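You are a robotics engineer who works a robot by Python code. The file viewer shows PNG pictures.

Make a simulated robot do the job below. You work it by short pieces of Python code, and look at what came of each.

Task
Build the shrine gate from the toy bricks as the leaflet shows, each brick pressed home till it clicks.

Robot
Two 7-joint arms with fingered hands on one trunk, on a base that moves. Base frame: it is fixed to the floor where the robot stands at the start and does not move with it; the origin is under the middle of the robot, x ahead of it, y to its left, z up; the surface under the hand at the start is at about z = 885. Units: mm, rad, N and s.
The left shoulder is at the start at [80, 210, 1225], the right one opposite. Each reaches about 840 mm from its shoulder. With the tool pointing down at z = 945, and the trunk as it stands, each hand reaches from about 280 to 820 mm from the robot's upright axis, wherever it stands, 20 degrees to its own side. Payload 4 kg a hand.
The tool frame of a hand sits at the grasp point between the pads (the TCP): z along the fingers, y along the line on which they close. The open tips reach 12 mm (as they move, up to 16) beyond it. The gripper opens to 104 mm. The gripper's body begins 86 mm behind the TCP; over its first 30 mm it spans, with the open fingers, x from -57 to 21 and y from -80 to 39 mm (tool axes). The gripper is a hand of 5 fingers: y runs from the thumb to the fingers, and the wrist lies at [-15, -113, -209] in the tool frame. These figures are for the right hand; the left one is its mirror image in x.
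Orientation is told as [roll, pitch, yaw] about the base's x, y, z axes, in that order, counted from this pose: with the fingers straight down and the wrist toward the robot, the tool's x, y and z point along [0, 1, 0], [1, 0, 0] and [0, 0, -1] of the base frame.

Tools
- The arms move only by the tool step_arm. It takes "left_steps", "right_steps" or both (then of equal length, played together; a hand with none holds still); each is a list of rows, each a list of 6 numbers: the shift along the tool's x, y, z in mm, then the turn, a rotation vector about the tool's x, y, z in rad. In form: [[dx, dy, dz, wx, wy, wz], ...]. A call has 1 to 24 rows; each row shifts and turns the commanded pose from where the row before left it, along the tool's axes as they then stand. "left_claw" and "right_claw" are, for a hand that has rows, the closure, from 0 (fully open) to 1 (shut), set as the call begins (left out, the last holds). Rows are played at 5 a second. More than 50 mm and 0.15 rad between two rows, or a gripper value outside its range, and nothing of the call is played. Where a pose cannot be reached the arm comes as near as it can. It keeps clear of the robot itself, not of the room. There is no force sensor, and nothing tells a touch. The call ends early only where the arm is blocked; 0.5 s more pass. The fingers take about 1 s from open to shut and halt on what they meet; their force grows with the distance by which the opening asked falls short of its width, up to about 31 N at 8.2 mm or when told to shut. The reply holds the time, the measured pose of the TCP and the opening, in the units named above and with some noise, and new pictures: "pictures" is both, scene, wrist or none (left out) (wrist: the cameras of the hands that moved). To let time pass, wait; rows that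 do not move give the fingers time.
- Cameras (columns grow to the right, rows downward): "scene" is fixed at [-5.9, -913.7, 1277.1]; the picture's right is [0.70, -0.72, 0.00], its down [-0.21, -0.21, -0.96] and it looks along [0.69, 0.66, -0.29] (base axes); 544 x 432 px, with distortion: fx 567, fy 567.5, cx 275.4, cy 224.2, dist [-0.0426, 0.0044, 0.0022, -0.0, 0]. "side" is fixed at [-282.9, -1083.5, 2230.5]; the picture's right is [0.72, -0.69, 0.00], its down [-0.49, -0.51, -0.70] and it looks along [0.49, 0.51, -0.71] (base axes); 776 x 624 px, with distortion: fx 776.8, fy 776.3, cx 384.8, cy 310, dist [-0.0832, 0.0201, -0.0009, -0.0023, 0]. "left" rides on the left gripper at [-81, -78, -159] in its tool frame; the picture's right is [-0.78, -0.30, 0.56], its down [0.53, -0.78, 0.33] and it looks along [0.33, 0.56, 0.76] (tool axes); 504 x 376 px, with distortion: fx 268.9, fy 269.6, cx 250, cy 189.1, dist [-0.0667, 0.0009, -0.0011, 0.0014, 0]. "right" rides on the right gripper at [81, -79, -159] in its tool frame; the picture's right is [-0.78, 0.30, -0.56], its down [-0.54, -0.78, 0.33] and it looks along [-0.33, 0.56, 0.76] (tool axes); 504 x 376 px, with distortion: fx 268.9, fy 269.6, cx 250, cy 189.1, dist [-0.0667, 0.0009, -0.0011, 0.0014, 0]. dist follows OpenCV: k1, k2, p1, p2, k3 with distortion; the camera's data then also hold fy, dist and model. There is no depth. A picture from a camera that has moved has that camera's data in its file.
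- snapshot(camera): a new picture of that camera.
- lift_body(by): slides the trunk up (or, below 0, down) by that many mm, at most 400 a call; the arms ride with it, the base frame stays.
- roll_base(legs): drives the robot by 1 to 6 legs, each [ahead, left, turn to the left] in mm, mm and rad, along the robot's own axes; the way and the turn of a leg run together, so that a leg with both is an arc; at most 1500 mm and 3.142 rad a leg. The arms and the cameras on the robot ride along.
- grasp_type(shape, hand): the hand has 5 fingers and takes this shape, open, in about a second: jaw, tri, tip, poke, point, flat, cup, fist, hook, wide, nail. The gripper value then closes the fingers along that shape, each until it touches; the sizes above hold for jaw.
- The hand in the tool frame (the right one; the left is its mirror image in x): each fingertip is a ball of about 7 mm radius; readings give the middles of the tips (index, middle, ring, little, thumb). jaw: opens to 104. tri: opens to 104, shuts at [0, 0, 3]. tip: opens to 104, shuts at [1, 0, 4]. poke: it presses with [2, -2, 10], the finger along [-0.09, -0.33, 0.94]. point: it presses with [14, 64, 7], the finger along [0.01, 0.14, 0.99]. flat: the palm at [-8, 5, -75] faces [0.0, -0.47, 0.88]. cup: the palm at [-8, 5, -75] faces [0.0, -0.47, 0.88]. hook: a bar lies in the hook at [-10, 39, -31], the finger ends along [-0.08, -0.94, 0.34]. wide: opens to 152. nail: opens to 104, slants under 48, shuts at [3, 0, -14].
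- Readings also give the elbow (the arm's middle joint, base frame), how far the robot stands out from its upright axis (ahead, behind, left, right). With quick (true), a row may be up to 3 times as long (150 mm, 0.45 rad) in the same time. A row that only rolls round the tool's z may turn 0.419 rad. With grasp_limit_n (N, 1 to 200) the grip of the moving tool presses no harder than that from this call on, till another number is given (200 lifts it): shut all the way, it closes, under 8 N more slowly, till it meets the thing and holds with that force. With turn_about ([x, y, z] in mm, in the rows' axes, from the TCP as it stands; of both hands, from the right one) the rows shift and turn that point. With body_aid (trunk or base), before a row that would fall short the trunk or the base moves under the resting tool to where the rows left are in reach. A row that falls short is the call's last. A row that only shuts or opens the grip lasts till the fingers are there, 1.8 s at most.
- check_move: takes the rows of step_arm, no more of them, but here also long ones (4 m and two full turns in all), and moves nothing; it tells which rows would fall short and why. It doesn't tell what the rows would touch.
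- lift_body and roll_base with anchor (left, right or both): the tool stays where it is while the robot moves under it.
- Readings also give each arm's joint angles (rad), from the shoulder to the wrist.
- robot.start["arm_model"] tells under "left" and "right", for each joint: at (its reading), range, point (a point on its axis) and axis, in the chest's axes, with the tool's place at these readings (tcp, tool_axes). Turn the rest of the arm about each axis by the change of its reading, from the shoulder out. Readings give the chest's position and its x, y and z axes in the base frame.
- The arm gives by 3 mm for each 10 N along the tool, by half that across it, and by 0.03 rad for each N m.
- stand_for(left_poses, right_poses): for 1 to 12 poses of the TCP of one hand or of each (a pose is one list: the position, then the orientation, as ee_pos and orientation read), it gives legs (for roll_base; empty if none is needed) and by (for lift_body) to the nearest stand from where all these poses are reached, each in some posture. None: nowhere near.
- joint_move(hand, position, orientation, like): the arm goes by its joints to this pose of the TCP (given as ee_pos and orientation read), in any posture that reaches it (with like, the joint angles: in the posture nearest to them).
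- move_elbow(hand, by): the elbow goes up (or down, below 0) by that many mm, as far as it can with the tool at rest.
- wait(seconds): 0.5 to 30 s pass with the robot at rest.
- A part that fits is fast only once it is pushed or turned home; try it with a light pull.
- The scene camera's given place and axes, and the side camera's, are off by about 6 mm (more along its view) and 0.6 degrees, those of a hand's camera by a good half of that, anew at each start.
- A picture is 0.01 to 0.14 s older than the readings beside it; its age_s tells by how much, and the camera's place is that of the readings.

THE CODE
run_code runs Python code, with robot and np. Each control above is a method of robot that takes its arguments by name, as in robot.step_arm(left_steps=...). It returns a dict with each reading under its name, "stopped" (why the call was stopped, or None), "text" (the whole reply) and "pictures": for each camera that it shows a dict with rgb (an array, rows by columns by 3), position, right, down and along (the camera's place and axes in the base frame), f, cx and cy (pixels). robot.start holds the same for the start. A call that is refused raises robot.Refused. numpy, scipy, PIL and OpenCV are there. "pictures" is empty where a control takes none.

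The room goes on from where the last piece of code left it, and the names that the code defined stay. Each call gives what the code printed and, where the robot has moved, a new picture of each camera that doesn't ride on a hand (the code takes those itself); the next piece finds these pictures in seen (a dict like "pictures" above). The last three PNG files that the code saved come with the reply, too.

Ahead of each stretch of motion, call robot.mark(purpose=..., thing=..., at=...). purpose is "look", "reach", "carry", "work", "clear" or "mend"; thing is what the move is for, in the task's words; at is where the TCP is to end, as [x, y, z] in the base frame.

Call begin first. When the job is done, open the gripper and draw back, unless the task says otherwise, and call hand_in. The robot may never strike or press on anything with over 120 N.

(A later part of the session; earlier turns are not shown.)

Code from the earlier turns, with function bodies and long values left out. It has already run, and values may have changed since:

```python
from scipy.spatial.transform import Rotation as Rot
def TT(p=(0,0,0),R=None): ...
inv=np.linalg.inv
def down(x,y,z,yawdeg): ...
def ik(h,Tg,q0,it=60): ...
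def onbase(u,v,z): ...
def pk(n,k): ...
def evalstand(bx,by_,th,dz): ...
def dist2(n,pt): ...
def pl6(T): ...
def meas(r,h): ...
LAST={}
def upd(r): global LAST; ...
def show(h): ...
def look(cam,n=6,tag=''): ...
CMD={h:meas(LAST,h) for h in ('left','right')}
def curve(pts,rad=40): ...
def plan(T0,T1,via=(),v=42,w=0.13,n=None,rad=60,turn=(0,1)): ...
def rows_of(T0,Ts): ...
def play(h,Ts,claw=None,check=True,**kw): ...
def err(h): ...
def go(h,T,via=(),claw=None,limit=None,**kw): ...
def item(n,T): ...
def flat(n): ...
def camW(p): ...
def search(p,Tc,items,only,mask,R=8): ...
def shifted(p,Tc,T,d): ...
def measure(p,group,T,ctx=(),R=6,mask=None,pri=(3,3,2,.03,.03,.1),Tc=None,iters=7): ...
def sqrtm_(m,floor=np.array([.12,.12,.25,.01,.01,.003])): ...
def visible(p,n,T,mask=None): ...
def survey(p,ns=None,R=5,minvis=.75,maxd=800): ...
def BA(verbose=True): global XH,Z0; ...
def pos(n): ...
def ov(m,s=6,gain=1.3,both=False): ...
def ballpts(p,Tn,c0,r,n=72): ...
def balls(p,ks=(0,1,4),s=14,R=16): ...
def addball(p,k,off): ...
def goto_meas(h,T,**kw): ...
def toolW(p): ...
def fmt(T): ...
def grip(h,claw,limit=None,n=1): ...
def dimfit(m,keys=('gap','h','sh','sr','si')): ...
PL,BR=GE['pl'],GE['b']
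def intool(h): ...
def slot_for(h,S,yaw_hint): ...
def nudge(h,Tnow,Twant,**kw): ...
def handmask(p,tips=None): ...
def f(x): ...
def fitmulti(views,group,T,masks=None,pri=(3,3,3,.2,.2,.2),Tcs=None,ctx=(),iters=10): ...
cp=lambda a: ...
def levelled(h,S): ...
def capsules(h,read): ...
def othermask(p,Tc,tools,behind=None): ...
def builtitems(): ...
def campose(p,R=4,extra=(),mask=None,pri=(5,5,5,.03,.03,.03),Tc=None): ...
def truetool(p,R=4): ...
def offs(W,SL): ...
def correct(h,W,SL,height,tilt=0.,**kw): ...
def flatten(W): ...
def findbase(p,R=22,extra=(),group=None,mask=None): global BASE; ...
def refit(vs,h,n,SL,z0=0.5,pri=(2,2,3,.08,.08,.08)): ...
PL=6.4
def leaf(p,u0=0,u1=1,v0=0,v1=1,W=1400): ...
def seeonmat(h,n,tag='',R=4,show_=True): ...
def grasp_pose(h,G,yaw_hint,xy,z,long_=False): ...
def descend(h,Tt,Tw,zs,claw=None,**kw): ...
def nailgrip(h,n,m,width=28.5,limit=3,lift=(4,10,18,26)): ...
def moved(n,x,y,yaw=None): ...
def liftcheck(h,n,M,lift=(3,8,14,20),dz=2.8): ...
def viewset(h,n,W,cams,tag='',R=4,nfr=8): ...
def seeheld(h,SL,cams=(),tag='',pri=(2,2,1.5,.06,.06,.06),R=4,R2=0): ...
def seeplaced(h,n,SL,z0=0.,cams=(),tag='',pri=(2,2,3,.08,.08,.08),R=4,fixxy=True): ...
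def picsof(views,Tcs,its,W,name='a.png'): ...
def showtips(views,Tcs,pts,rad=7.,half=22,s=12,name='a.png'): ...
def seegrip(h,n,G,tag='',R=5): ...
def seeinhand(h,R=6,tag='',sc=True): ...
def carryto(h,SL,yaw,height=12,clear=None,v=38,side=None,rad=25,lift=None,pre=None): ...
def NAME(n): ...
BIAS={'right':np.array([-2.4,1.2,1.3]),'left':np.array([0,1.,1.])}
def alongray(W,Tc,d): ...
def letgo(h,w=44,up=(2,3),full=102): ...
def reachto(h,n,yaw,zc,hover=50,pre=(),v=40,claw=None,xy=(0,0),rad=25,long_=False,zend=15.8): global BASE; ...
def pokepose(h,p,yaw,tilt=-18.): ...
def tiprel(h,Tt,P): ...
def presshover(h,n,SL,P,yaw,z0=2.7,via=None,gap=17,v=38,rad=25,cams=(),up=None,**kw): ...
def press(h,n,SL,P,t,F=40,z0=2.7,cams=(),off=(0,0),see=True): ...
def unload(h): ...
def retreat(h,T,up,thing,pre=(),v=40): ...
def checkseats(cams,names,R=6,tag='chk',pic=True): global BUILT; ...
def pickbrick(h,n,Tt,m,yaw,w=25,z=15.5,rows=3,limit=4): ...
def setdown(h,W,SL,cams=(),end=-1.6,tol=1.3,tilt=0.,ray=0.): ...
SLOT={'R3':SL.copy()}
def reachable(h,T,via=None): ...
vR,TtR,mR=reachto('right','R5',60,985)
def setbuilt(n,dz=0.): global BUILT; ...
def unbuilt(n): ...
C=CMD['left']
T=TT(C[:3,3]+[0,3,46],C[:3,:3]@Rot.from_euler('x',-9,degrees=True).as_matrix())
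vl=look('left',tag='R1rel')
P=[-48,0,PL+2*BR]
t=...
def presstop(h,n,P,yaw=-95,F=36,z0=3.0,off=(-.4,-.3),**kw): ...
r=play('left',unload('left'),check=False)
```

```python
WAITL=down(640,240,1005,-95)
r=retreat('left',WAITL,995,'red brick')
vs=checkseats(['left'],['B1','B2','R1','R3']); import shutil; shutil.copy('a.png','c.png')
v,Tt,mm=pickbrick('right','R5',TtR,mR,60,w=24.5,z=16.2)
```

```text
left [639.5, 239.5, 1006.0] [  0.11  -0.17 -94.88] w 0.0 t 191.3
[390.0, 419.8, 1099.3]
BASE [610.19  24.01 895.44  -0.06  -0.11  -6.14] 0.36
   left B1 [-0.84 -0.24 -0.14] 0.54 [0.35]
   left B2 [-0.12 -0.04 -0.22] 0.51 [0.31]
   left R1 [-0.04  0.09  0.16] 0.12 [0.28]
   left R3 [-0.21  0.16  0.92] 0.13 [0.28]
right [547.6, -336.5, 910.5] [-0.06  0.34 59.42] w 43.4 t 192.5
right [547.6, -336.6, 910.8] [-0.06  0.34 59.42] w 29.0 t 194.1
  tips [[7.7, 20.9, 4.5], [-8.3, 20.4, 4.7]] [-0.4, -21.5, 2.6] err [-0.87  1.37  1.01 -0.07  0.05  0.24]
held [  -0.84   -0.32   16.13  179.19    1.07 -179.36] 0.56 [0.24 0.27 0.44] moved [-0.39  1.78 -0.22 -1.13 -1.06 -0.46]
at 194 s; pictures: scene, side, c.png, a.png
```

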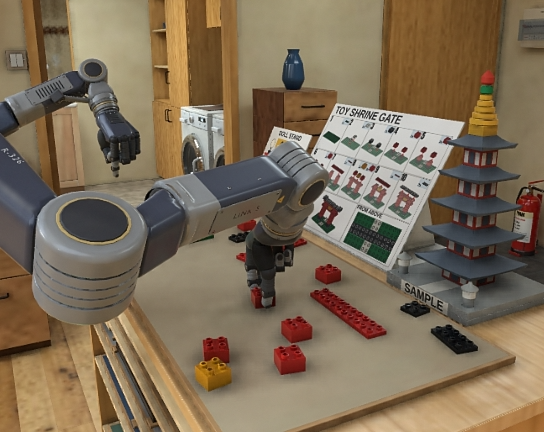

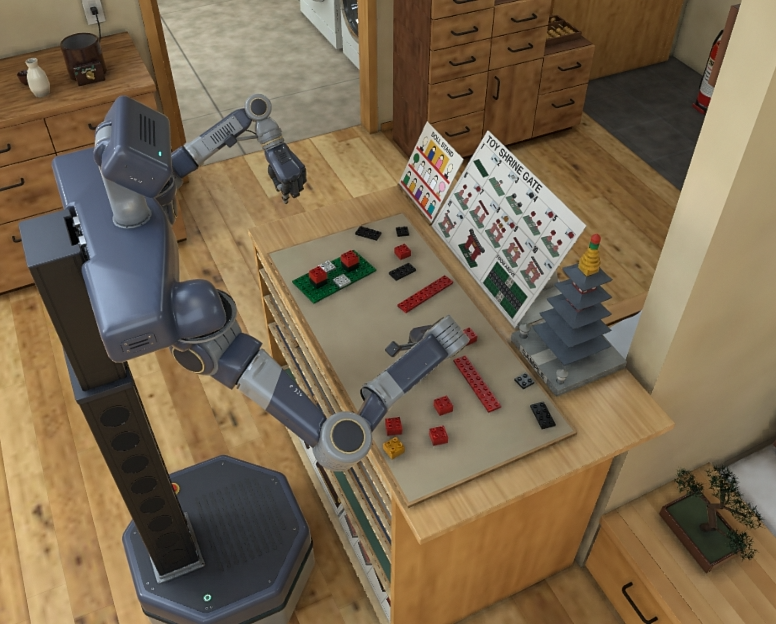

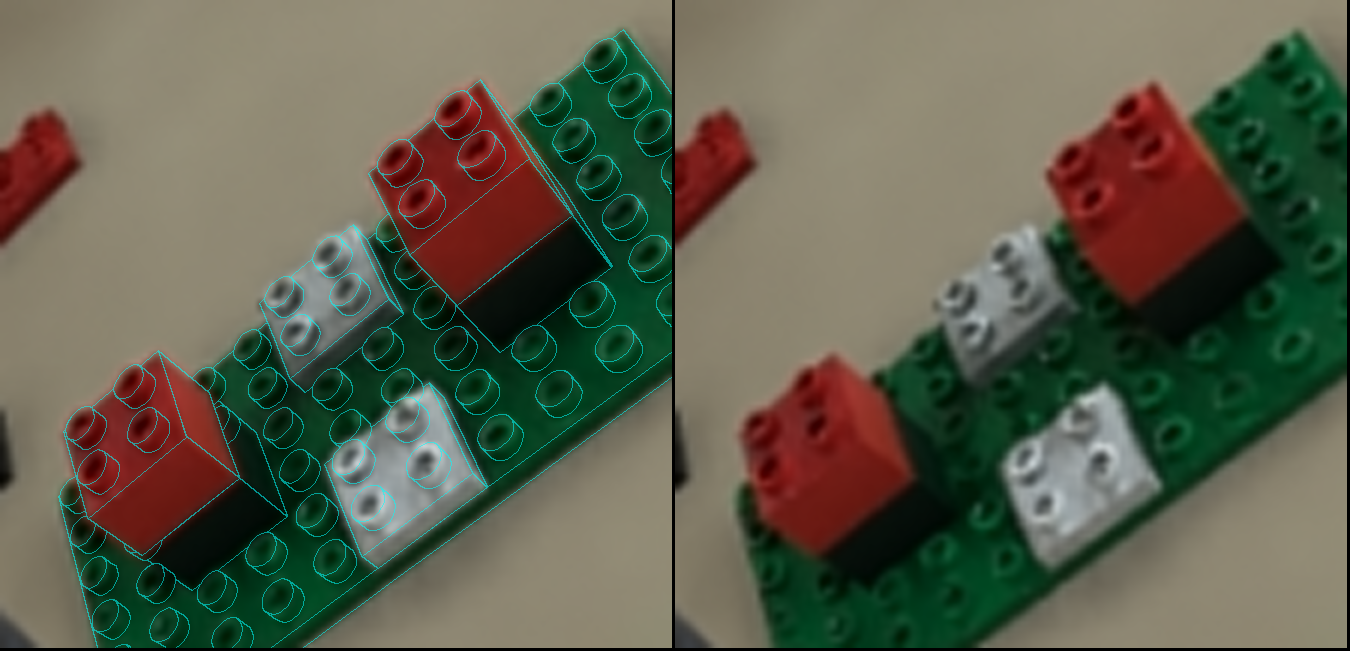

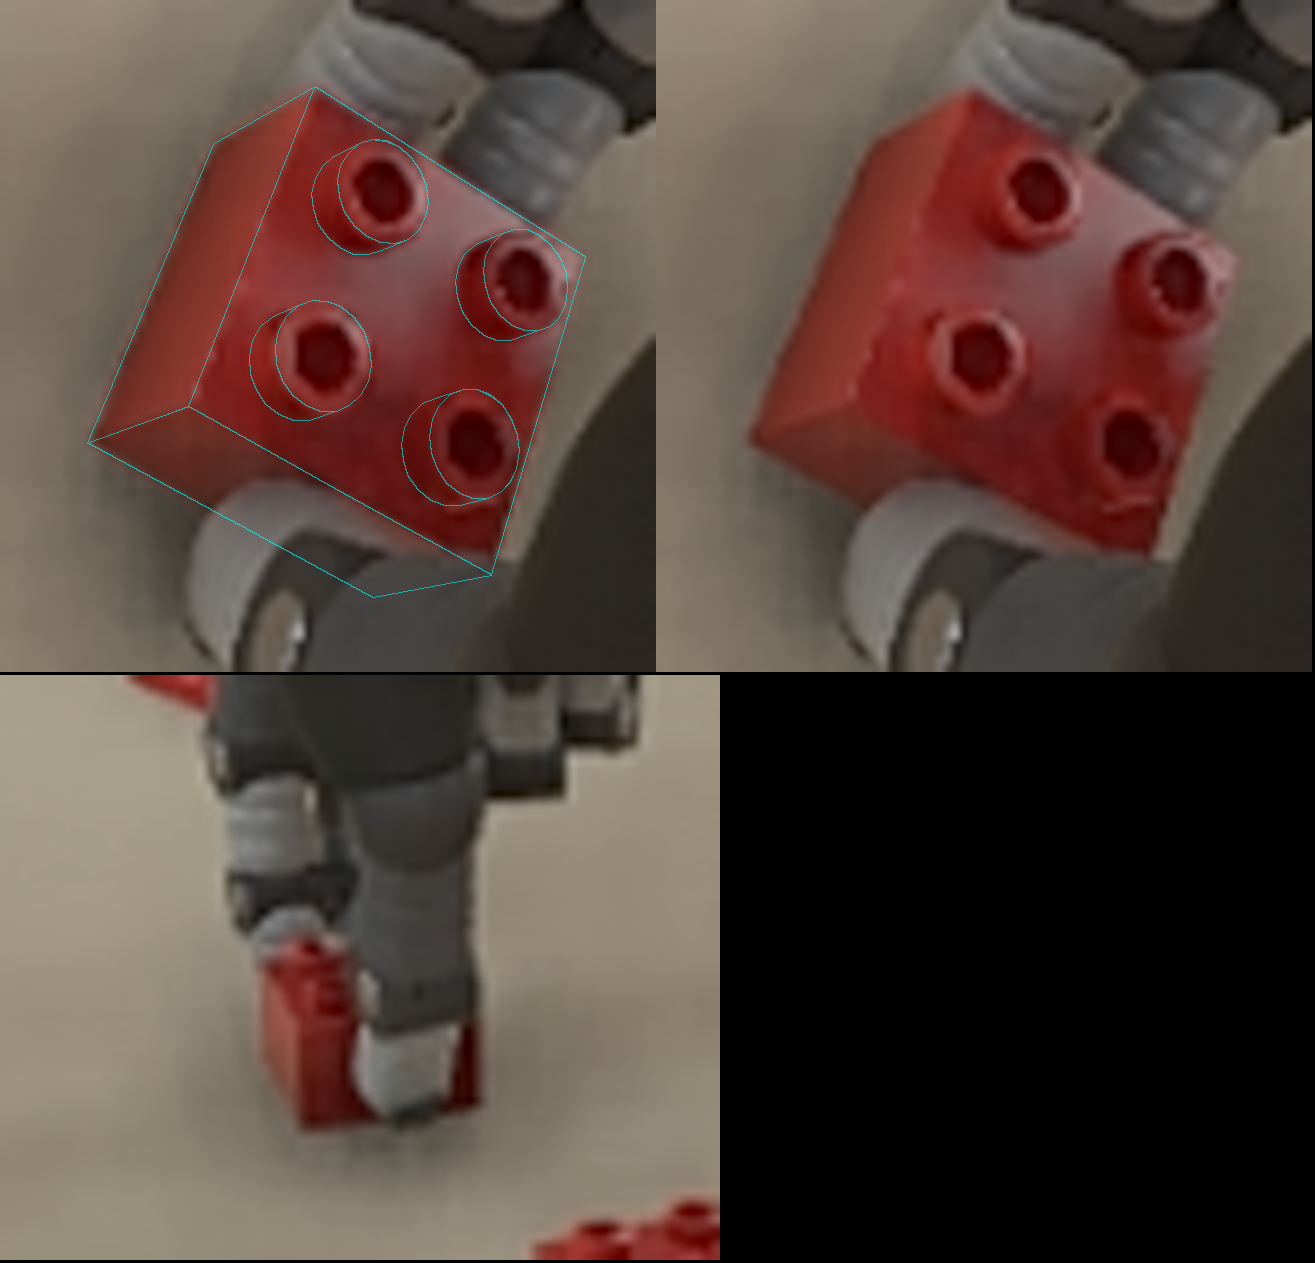

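```python
SL=carryto('right',TT([-48,0,PL+2*BR]),-7,height=11,clear=984,lift=960,v=36)
W,Tt,views,Tcs=seeheld('right',SL,cams=('left',),tag='R5h',R2=6)
```

```text
right [563.8, 30.3, 966.9] [-0.11 -0.11 -5.33] w 28.9 t 197.3
  meas-cmd [-1.47  1.55  1.52 -0.12 -0.1   0.17]
[[7.7, 20.9, 4.5], [-8.3, 20.4, 4.7]] [-0.4, -21.5, 2.6] [398.6, -265.9, 1133.1]
predicted [-0.4  -1.85 10.6  -1.42  0.65  0.27] basefit [0.41, 0.35]
seen [-0.94 -1.54 11.15 -0.9   0.77  0.72] [0.09 0.09 0.09] [0.37, 0.26] in tool [  -0.52   -0.85   15.58  179.07    0.55 -179.81]
true-cmd [-3.03 -0.5   0.9 ]
at 197 s; pictures: scene, side, a.png
```

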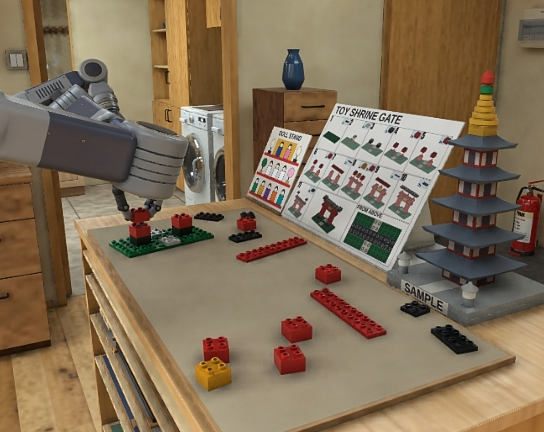

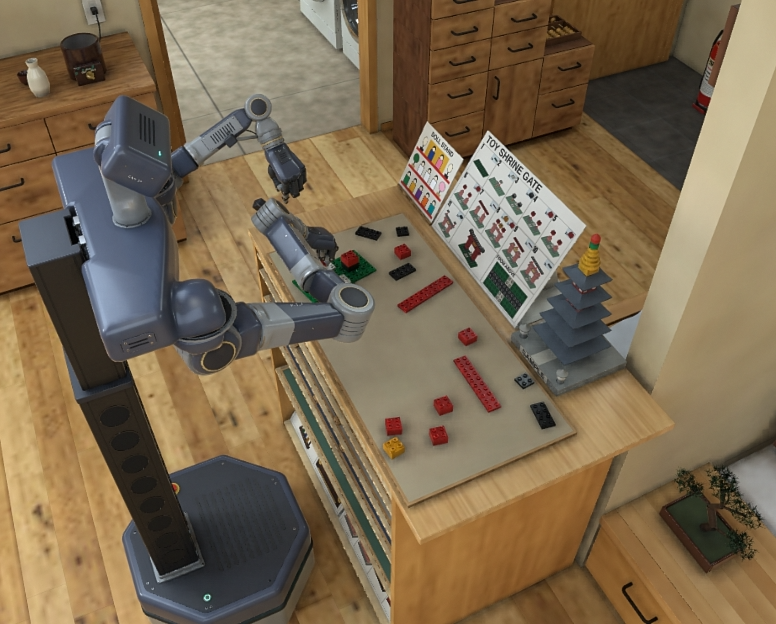

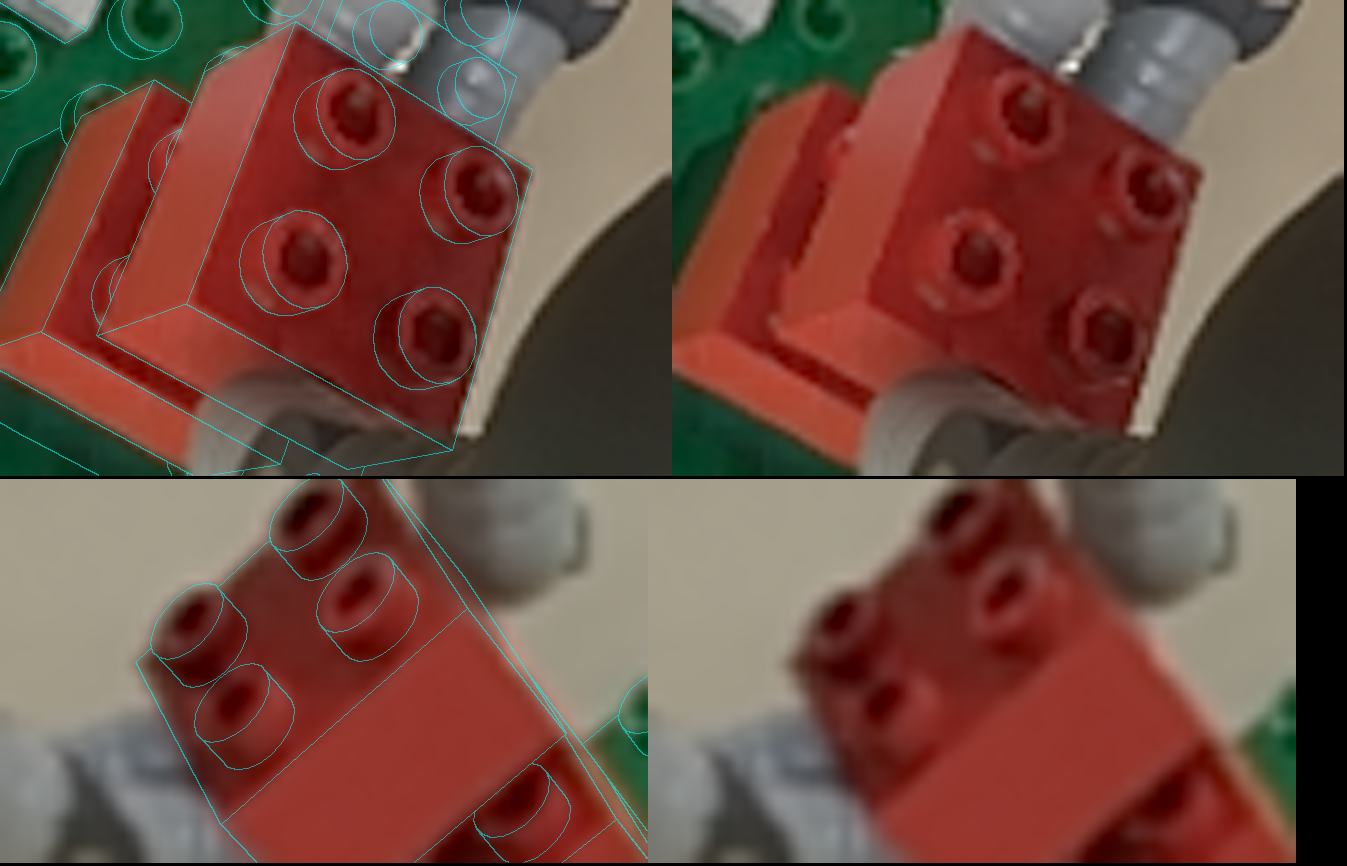

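```python
W,Tt,views,Tcs=setdown('right',W,SL,cams=('left',)); SLOT['R5']=SL.copy()
```

```text
right [563.6, 31.8, 960.9] [-0.11 -0.06 -6.02] w 28.9 t 198.4
predicted [ 0.24 -0.1   5.44 -0.96  0.86 -0.08] basefit [0.41, 0.36]
seen [ 0.31 -0.2   5.17 -0.89  0.9  -0.03] [0.08 0.08 0.08] [0.35, 0.27] in tool [  -0.62   -0.78   15.85  179.02    0.49 -179.85]
true-cmd [-2.79 -0.57  0.73]
right [564.9, 31.7, 956.1] [-0.06 -0.23 -6.07] w 30.1 t 199.6
[[8.4, 20.5, 3.9], [-9.6, 21.3, 2.7]] [-0.4, -21.5, 2.6] [-1.28  1.41  3.04 -0.08 -0.22  0.15]
seen [ 0.23 -0.46  2.77 -0.17  0.13  0.06] [0.1 0.1 0.1] [0.44, 0.27] basefit [0.42, 0.36]
   right [ 3.56 -0.    0.01] 0.12 [0.44]
   left [ 2.97 -0.01 -0.06] 0.08 [0.26]
true-cmd [-2.49 -0.64  3.48]
in tool [  -1.06   -0.98   14.22  179.67    0.05 -179.89]
at 200 s; pictures: scene, side, a.png
```

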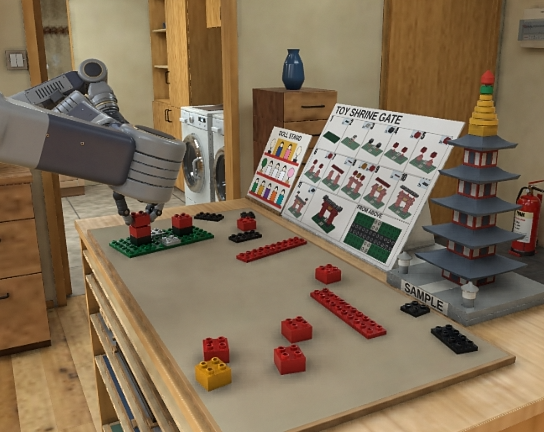

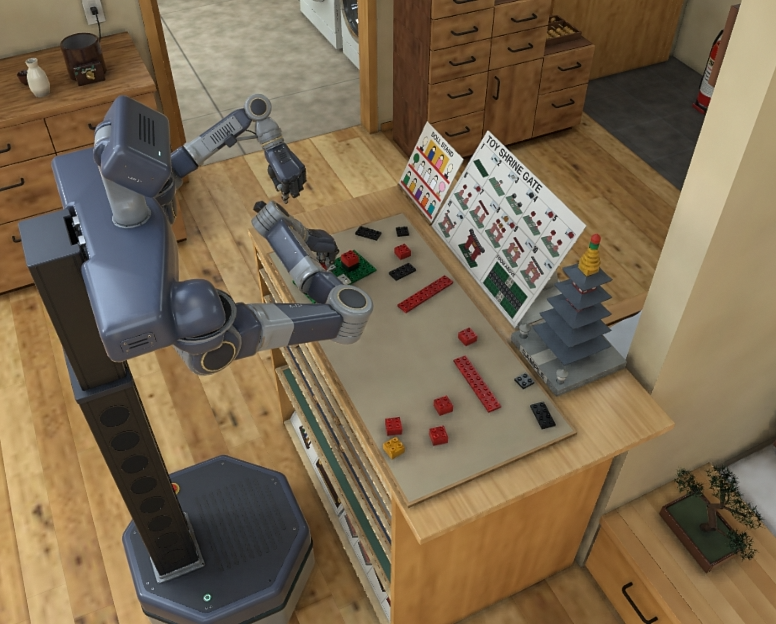

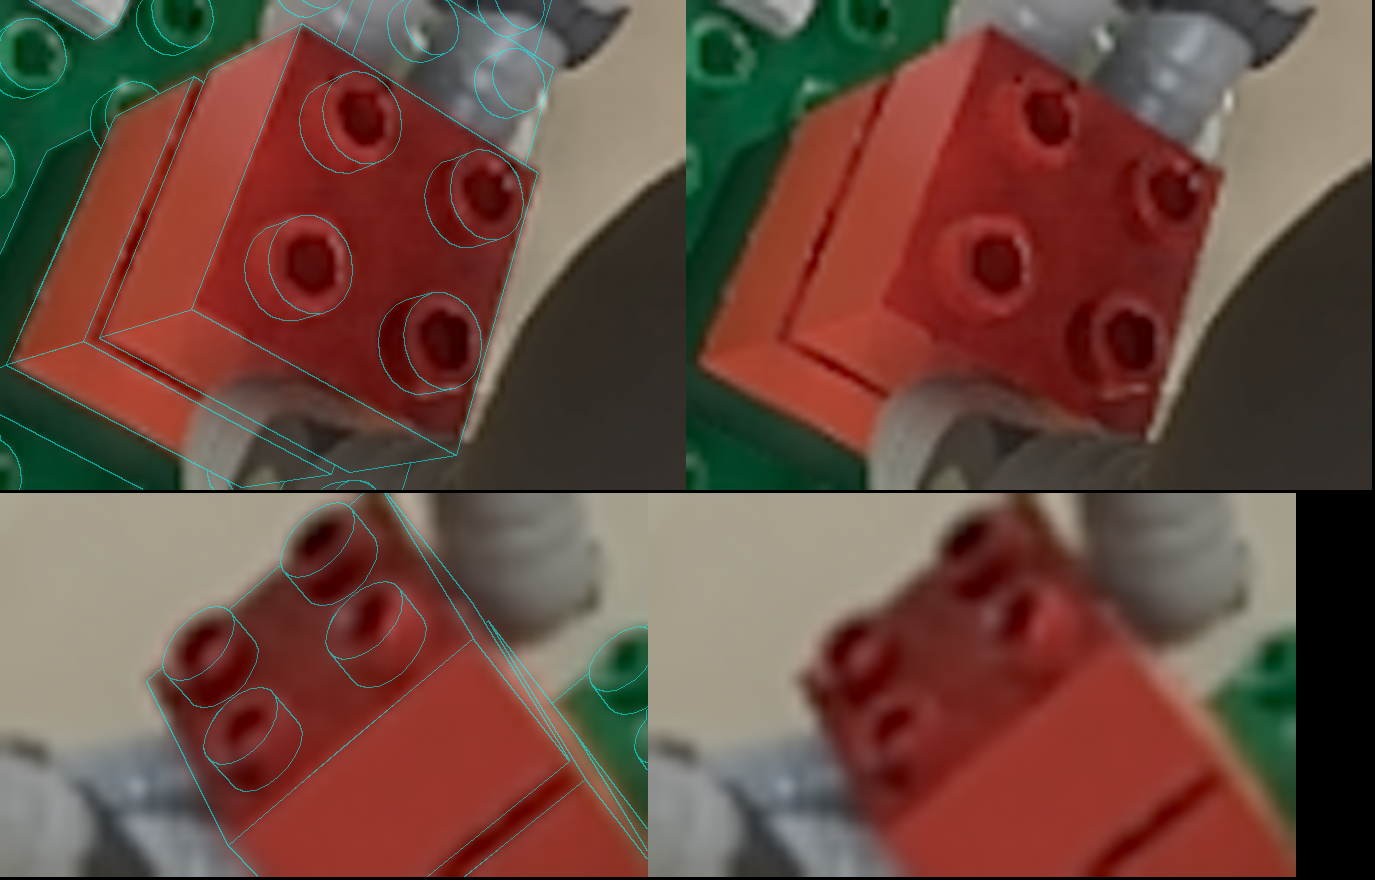

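```python
letgo('right',up=(1.5,2.5)); setbuilt('R5',3.0)
vR,TtR,mR=reachto('right','R2',-14,1003,pre=[[700,-5,1000]],v=36)
vl=look('left',tag='R5rel'); findbase(vl,R=8)
```

```text
right [563.6, 32.9, 955.4] [-0.23 -0.06 -6.07] w 39.3 t 200.5
right [796.8, -32.7, 944.0] [  0.11   0.   -13.87] w 44.6 t 203.3
  meas-cmd [ 0.01  1.83  0.55  0.11 -0.03 -0.14]
[[8.9, 28.8, 5.1], [-9.1, 29.0, 4.3]] [0.0, -29.4, 2.1] [409.7, -154.8, 1172.8]
R2 [794.38 -33.22 894.78  -0.06  -0.02 -13.77] 0.41 in tool [ -1.5   -2.65  50.9  179.88   0.05  90.03] true-cmd [0.54 2.07 2.23] [('R2', 1.0), ('K4a', 2.5), ('K2a', 4.5)]
BASE [610.72  24.45 895.46   0.01   0.05  -6.35] 0.36
at 203 s; pictures: scene, side, b.png
```

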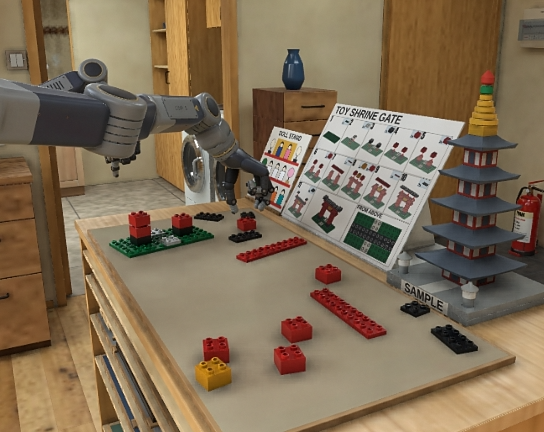

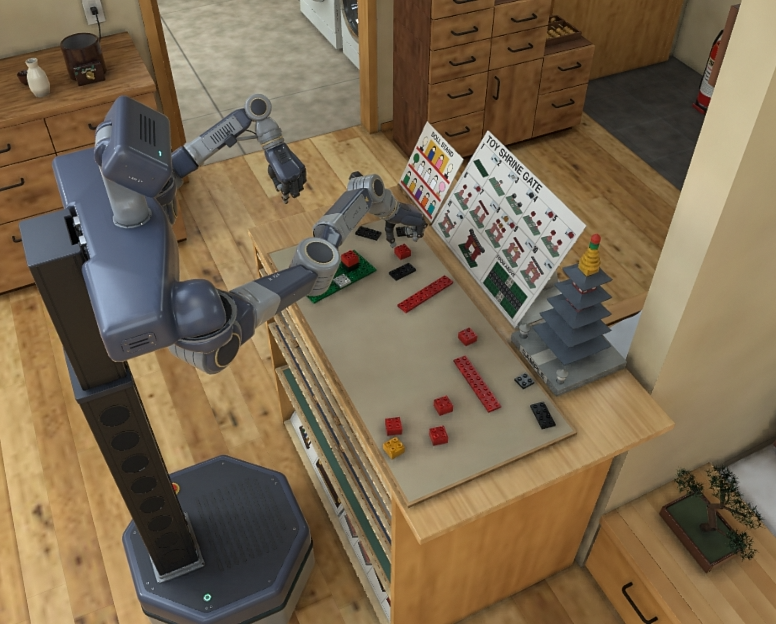

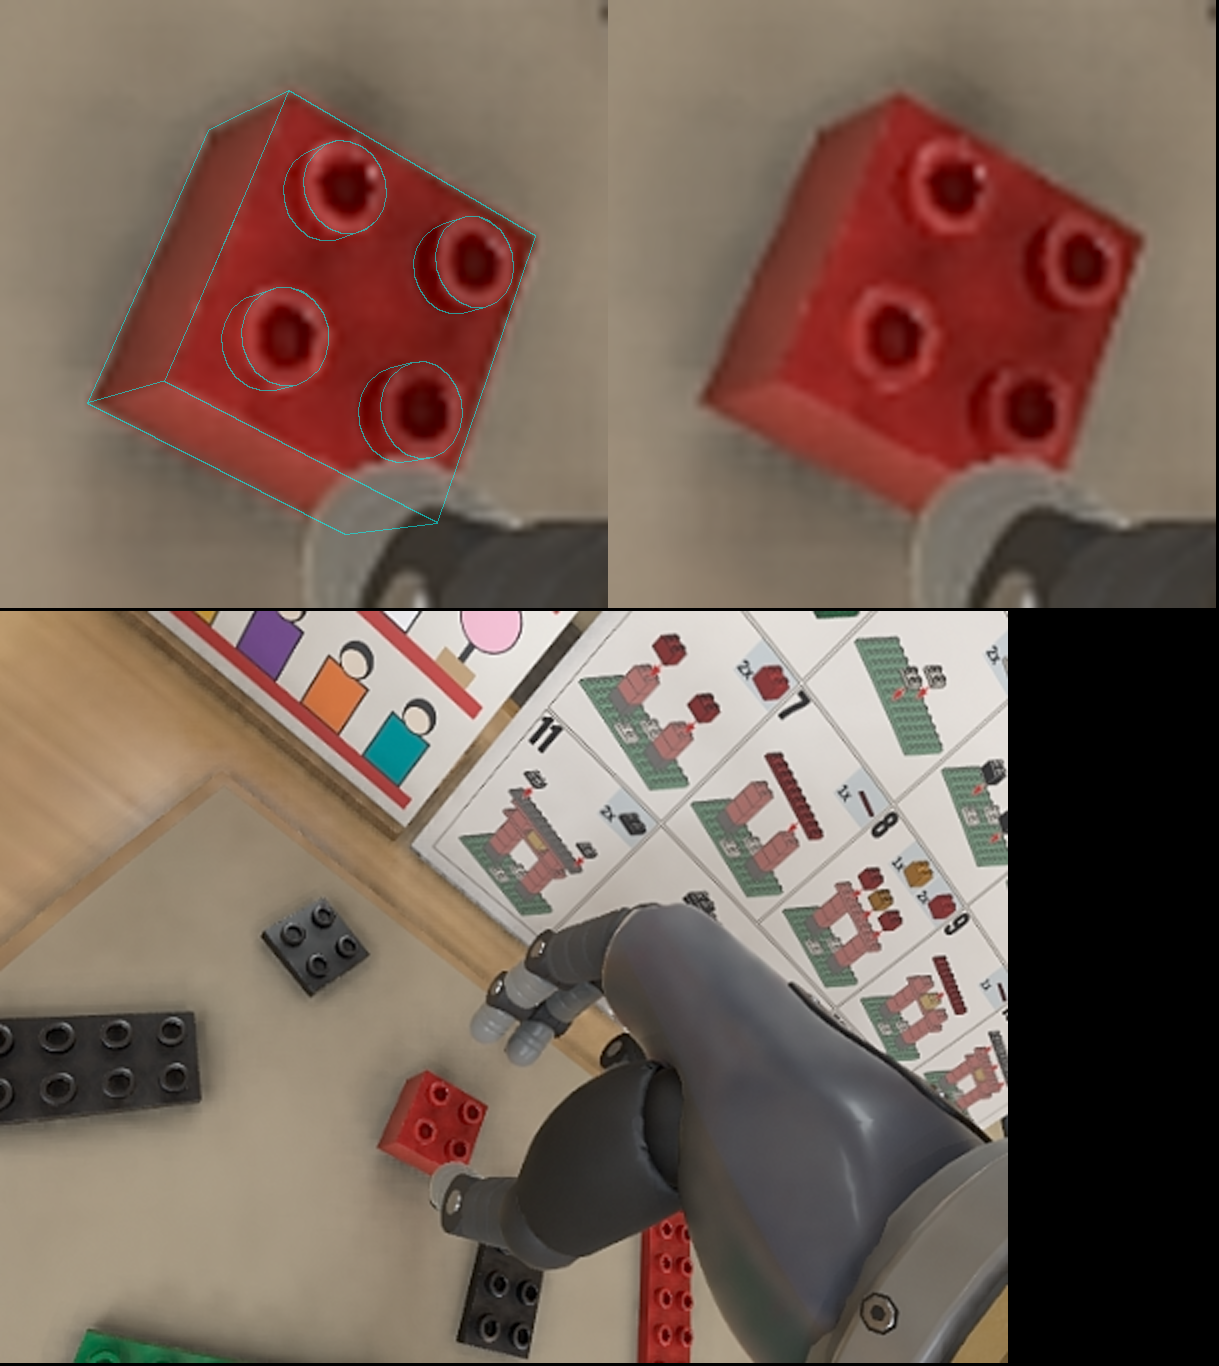

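```python
def gripok(h,Tt,mm):
    f=np.array(LAST[h+'_fingertips']); d=f[:2,1].mean()-f[4,1]; q=fmt(inv(Tt)@mm['W'])
    ok=35<d<43.3 and abs(q[0])<3.5 and abs(q[1])<3.5 and 13<q[2]<19; print('grip span',round(d,1),'ok' if ok else 'NOT OK'); return ok
v,Tt,mm=pickbrick('right','R2',TtR,mR,-14,w=24.5,z=16.2); shutil.copy('a.png','c.png')
if gripok('right',Tt,mm):
    SL=carryto('right',TT([48,0,PL+2*BR]),-7,height=11,clear=984,lift=975,v=30,rad=22)
    W,Tt,views,Tcs=seeheld('right',SL,cams=('left',),tag='R2h',R2=6)
```

```text
right [795.9, -33.3, 909.2] [  0.11  -0.11 -13.87] w 44.6 t 204.7
right [796.0, -33.3, 909.4] [  0.11  -0.11 -13.87] w 29.7 t 206.6
  tips [[9.1, 20.3, 3.8], [-8.3, 19.9, 2.8]] [0.2, -22.9, 2.3] err [ 1.77  2.08  0.65  0.16 -0.12 -0.1 ]
held [ -0.81  -1.47  15.46 179.94   0.5   90.06] 0.43 [0.18 0.15 0.26] moved [-1.66  0.4  -0.74  0.07 -0.53 -0.06]
grip span 43.0 ok
right [660.5, 19.9, 965.9] [-0.11  0.11 -6.36] w 27.4 t 208.7
  meas-cmd [-1.87  1.32  1.17 -0.1   0.13 -0.07]
[[9.1, 20.3, 3.8], [-8.3, 19.9, 2.8]] [1.5, -23.1, 3.1] [405.3, -248.0, 1145.8]
predicted [-1.   -1.26 11.15 -0.2  -0.58 -0.03] basefit [0.36, 0.36]
seen [-0.8  -0.76 10.93  0.17 -1.76 -0.61] [0.12 0.1  0.13] [0.36, 0.29] in tool [  -0.3    -1.26   15.68 -179.69    1.68   90.64]
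true-cmd [-3.55  0.1   1.45]
at 209 s; pictures: scene, side, c.png, a.png
```

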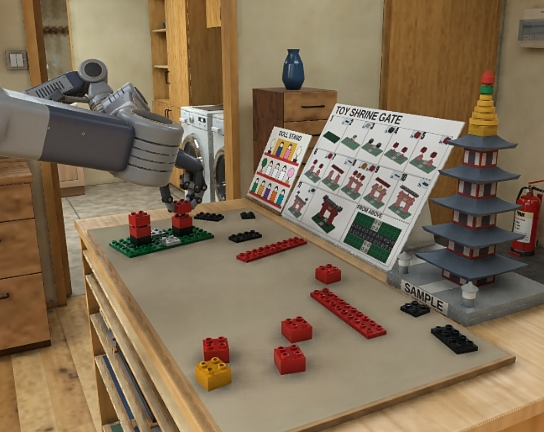

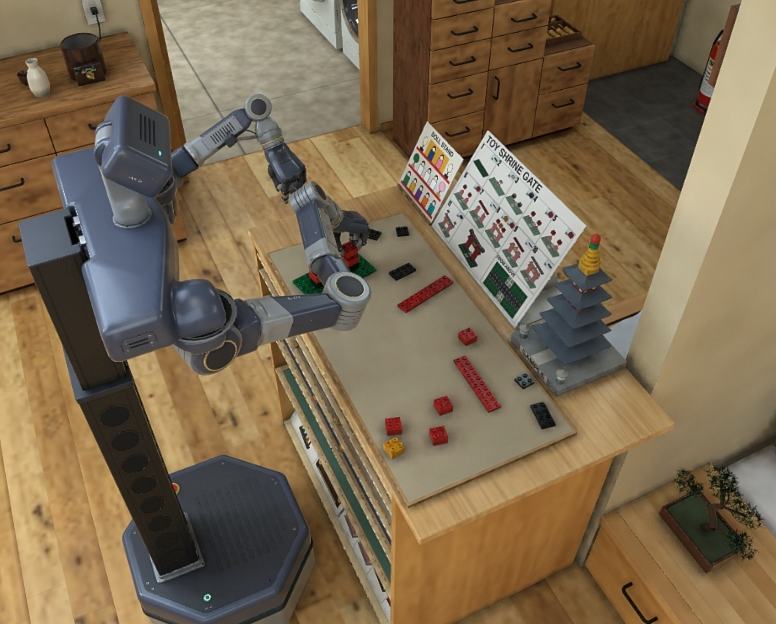

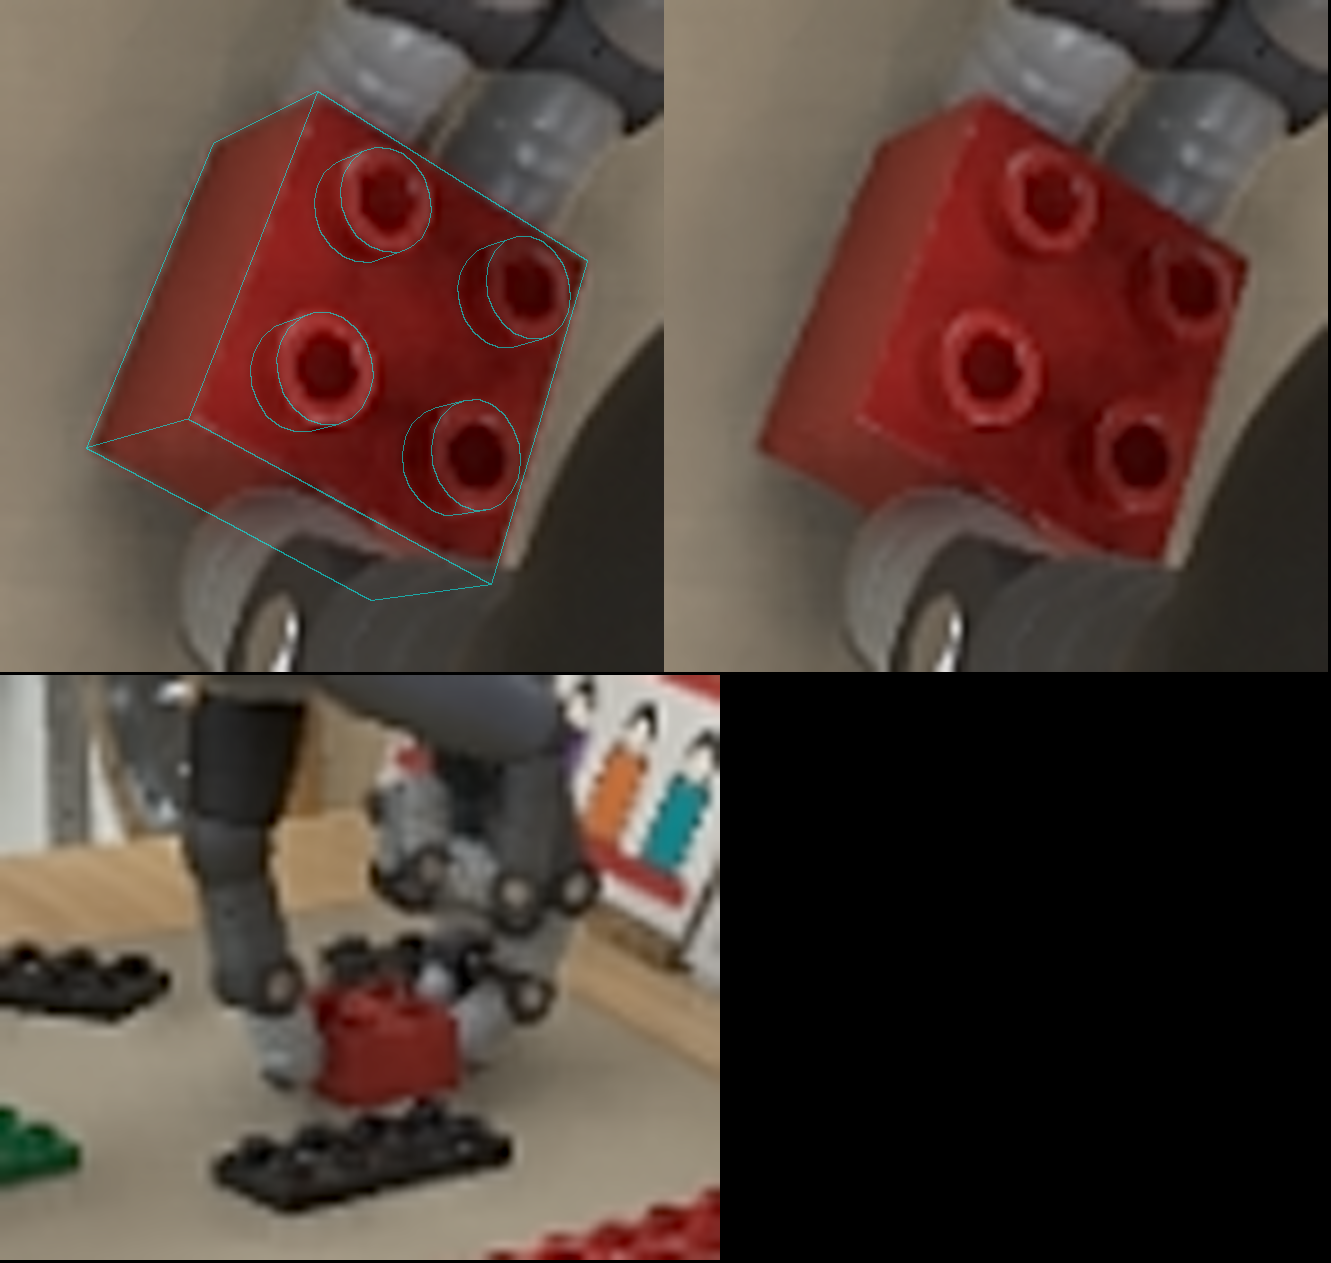

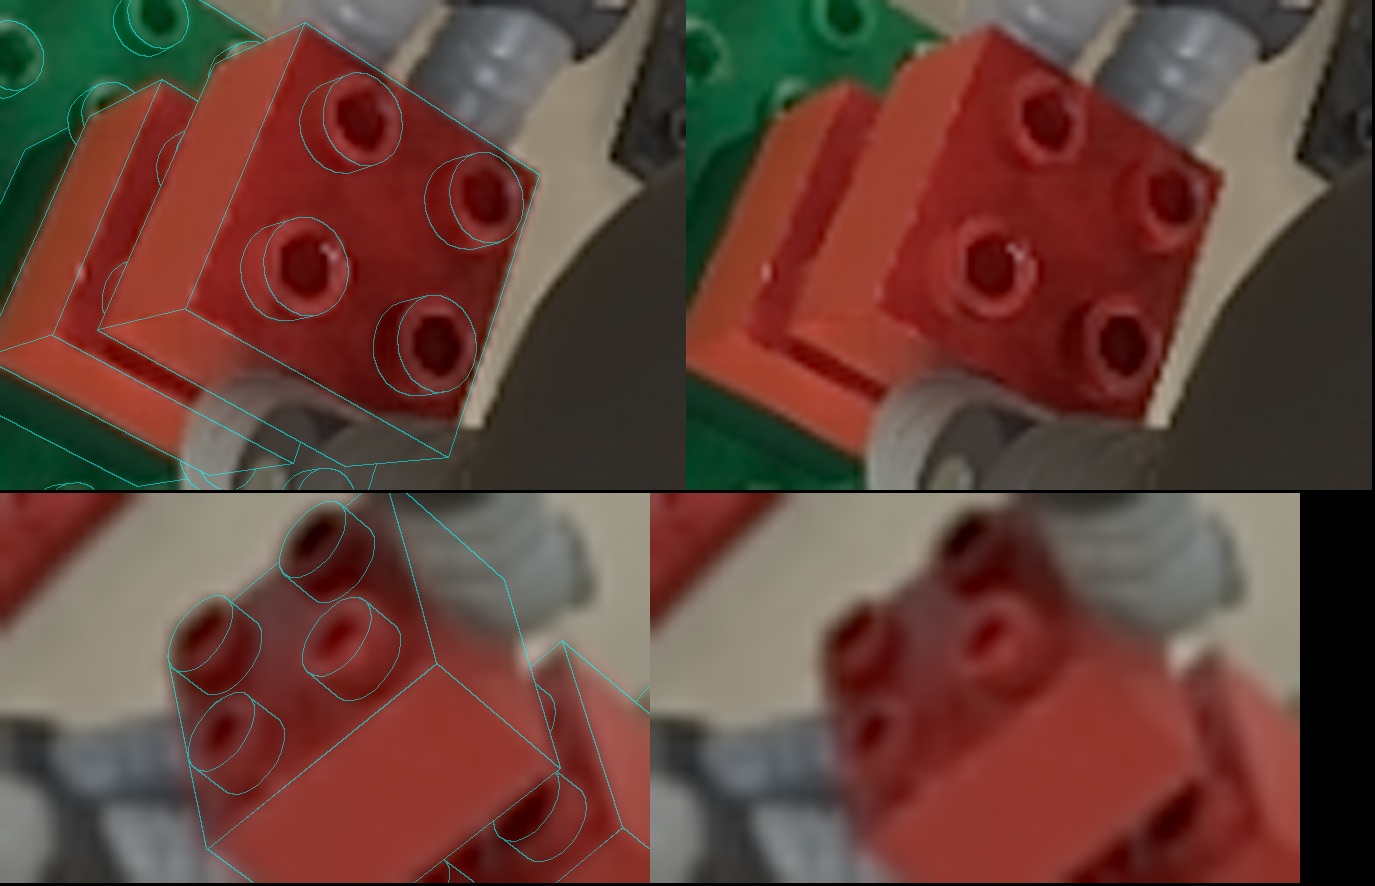

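```python
def entered(W,SL):
    o=offs(W,SL); ok=np.hypot(o[0],o[1])<1.3 and 1.5<o[2]<3.9 and abs(o[5])<1.5 and np.hypot(o[3],o[4])<5; print('entered' if ok else 'NOT ENTERED'); return ok
W,Tt,views,Tcs=setdown('right',W,SL,cams=('left',)); SLOT['R2']=SL.copy()
if entered(W,SL):
    letgo('right',up=(1.5,2.5)); setbuilt('R2',3.0)
    vR,TtR,mR=reachto('right','R4',-12,1003)
    vl=look('left',tag='R2rel'); findbase(vl,R=8)
```

```text
right [662.6, 20.0, 960.3] [-0.11  0.29 -5.9 ] w 27.4 t 209.9
predicted [ 0.64 -0.35  5.31  0.01 -1.74 -0.15] basefit [0.36, 0.36]
seen [ 0.68 -0.29  5.25  0.16 -1.9  -0.06] [0.11 0.11 0.12] [0.36, 0.29] in tool [  -0.24   -1.23   15.74 -179.54    1.84   90.55]
true-cmd [-2.94 -0.32  1.16]
right [662.6, 21.0, 955.7] [-0.06  0.11 -5.84] w 27.5 t 210.9
[[9.1, 20.3, 3.8], [-8.3, 19.9, 2.8]] [0.4, -23.6, 2.6] [-0.19  1.45  3.15 -0.05  0.12 -0.16]
seen [ 0.32 -0.22  2.56 -0.23 -0.87  0.21] [0.13 0.11 0.14] [0.41, 0.32] basefit [0.37, 0.35]
   right [ 3.01 -0.28 -0.67] 0.1 [0.42]
   left [2.74 0.06 0.65] 0.11 [0.32]
true-cmd [-2.36 -0.23  3.96]
in tool [ -0.57  -1.71  14.37 179.91   0.72  90.26]
entered
right [661.1, 19.8, 954.9] [-0.17  0.23 -5.84] w 35.6 t 211.7
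right [694.1, -349.7, 943.9] [  0.06  -0.06 -12.09] w 44.5 t 214.8
  meas-cmd [-0.35  0.15  0.43  0.04 -0.07  0.11]
[[8.4, 29.2, 4.2], [-8.5, 28.5, 3.9]] [-0.1, -30.6, 3.3] [290.6, -430.4, 1120.4]
R4 [ 692.24 -348.59  894.79   -0.03   -0.02  -12.3 ] 0.44 in tool [ -0.34  -2.42  49.36 179.95   0.09  90.24] true-cmd [0.28 1.05 0.67] [('R4', 0.7)]
BASE [610.5   25.27 894.99   0.01  -0.12  -6.07] 0.36
at 215 s; pictures: scene, side, a.png, b.png
```

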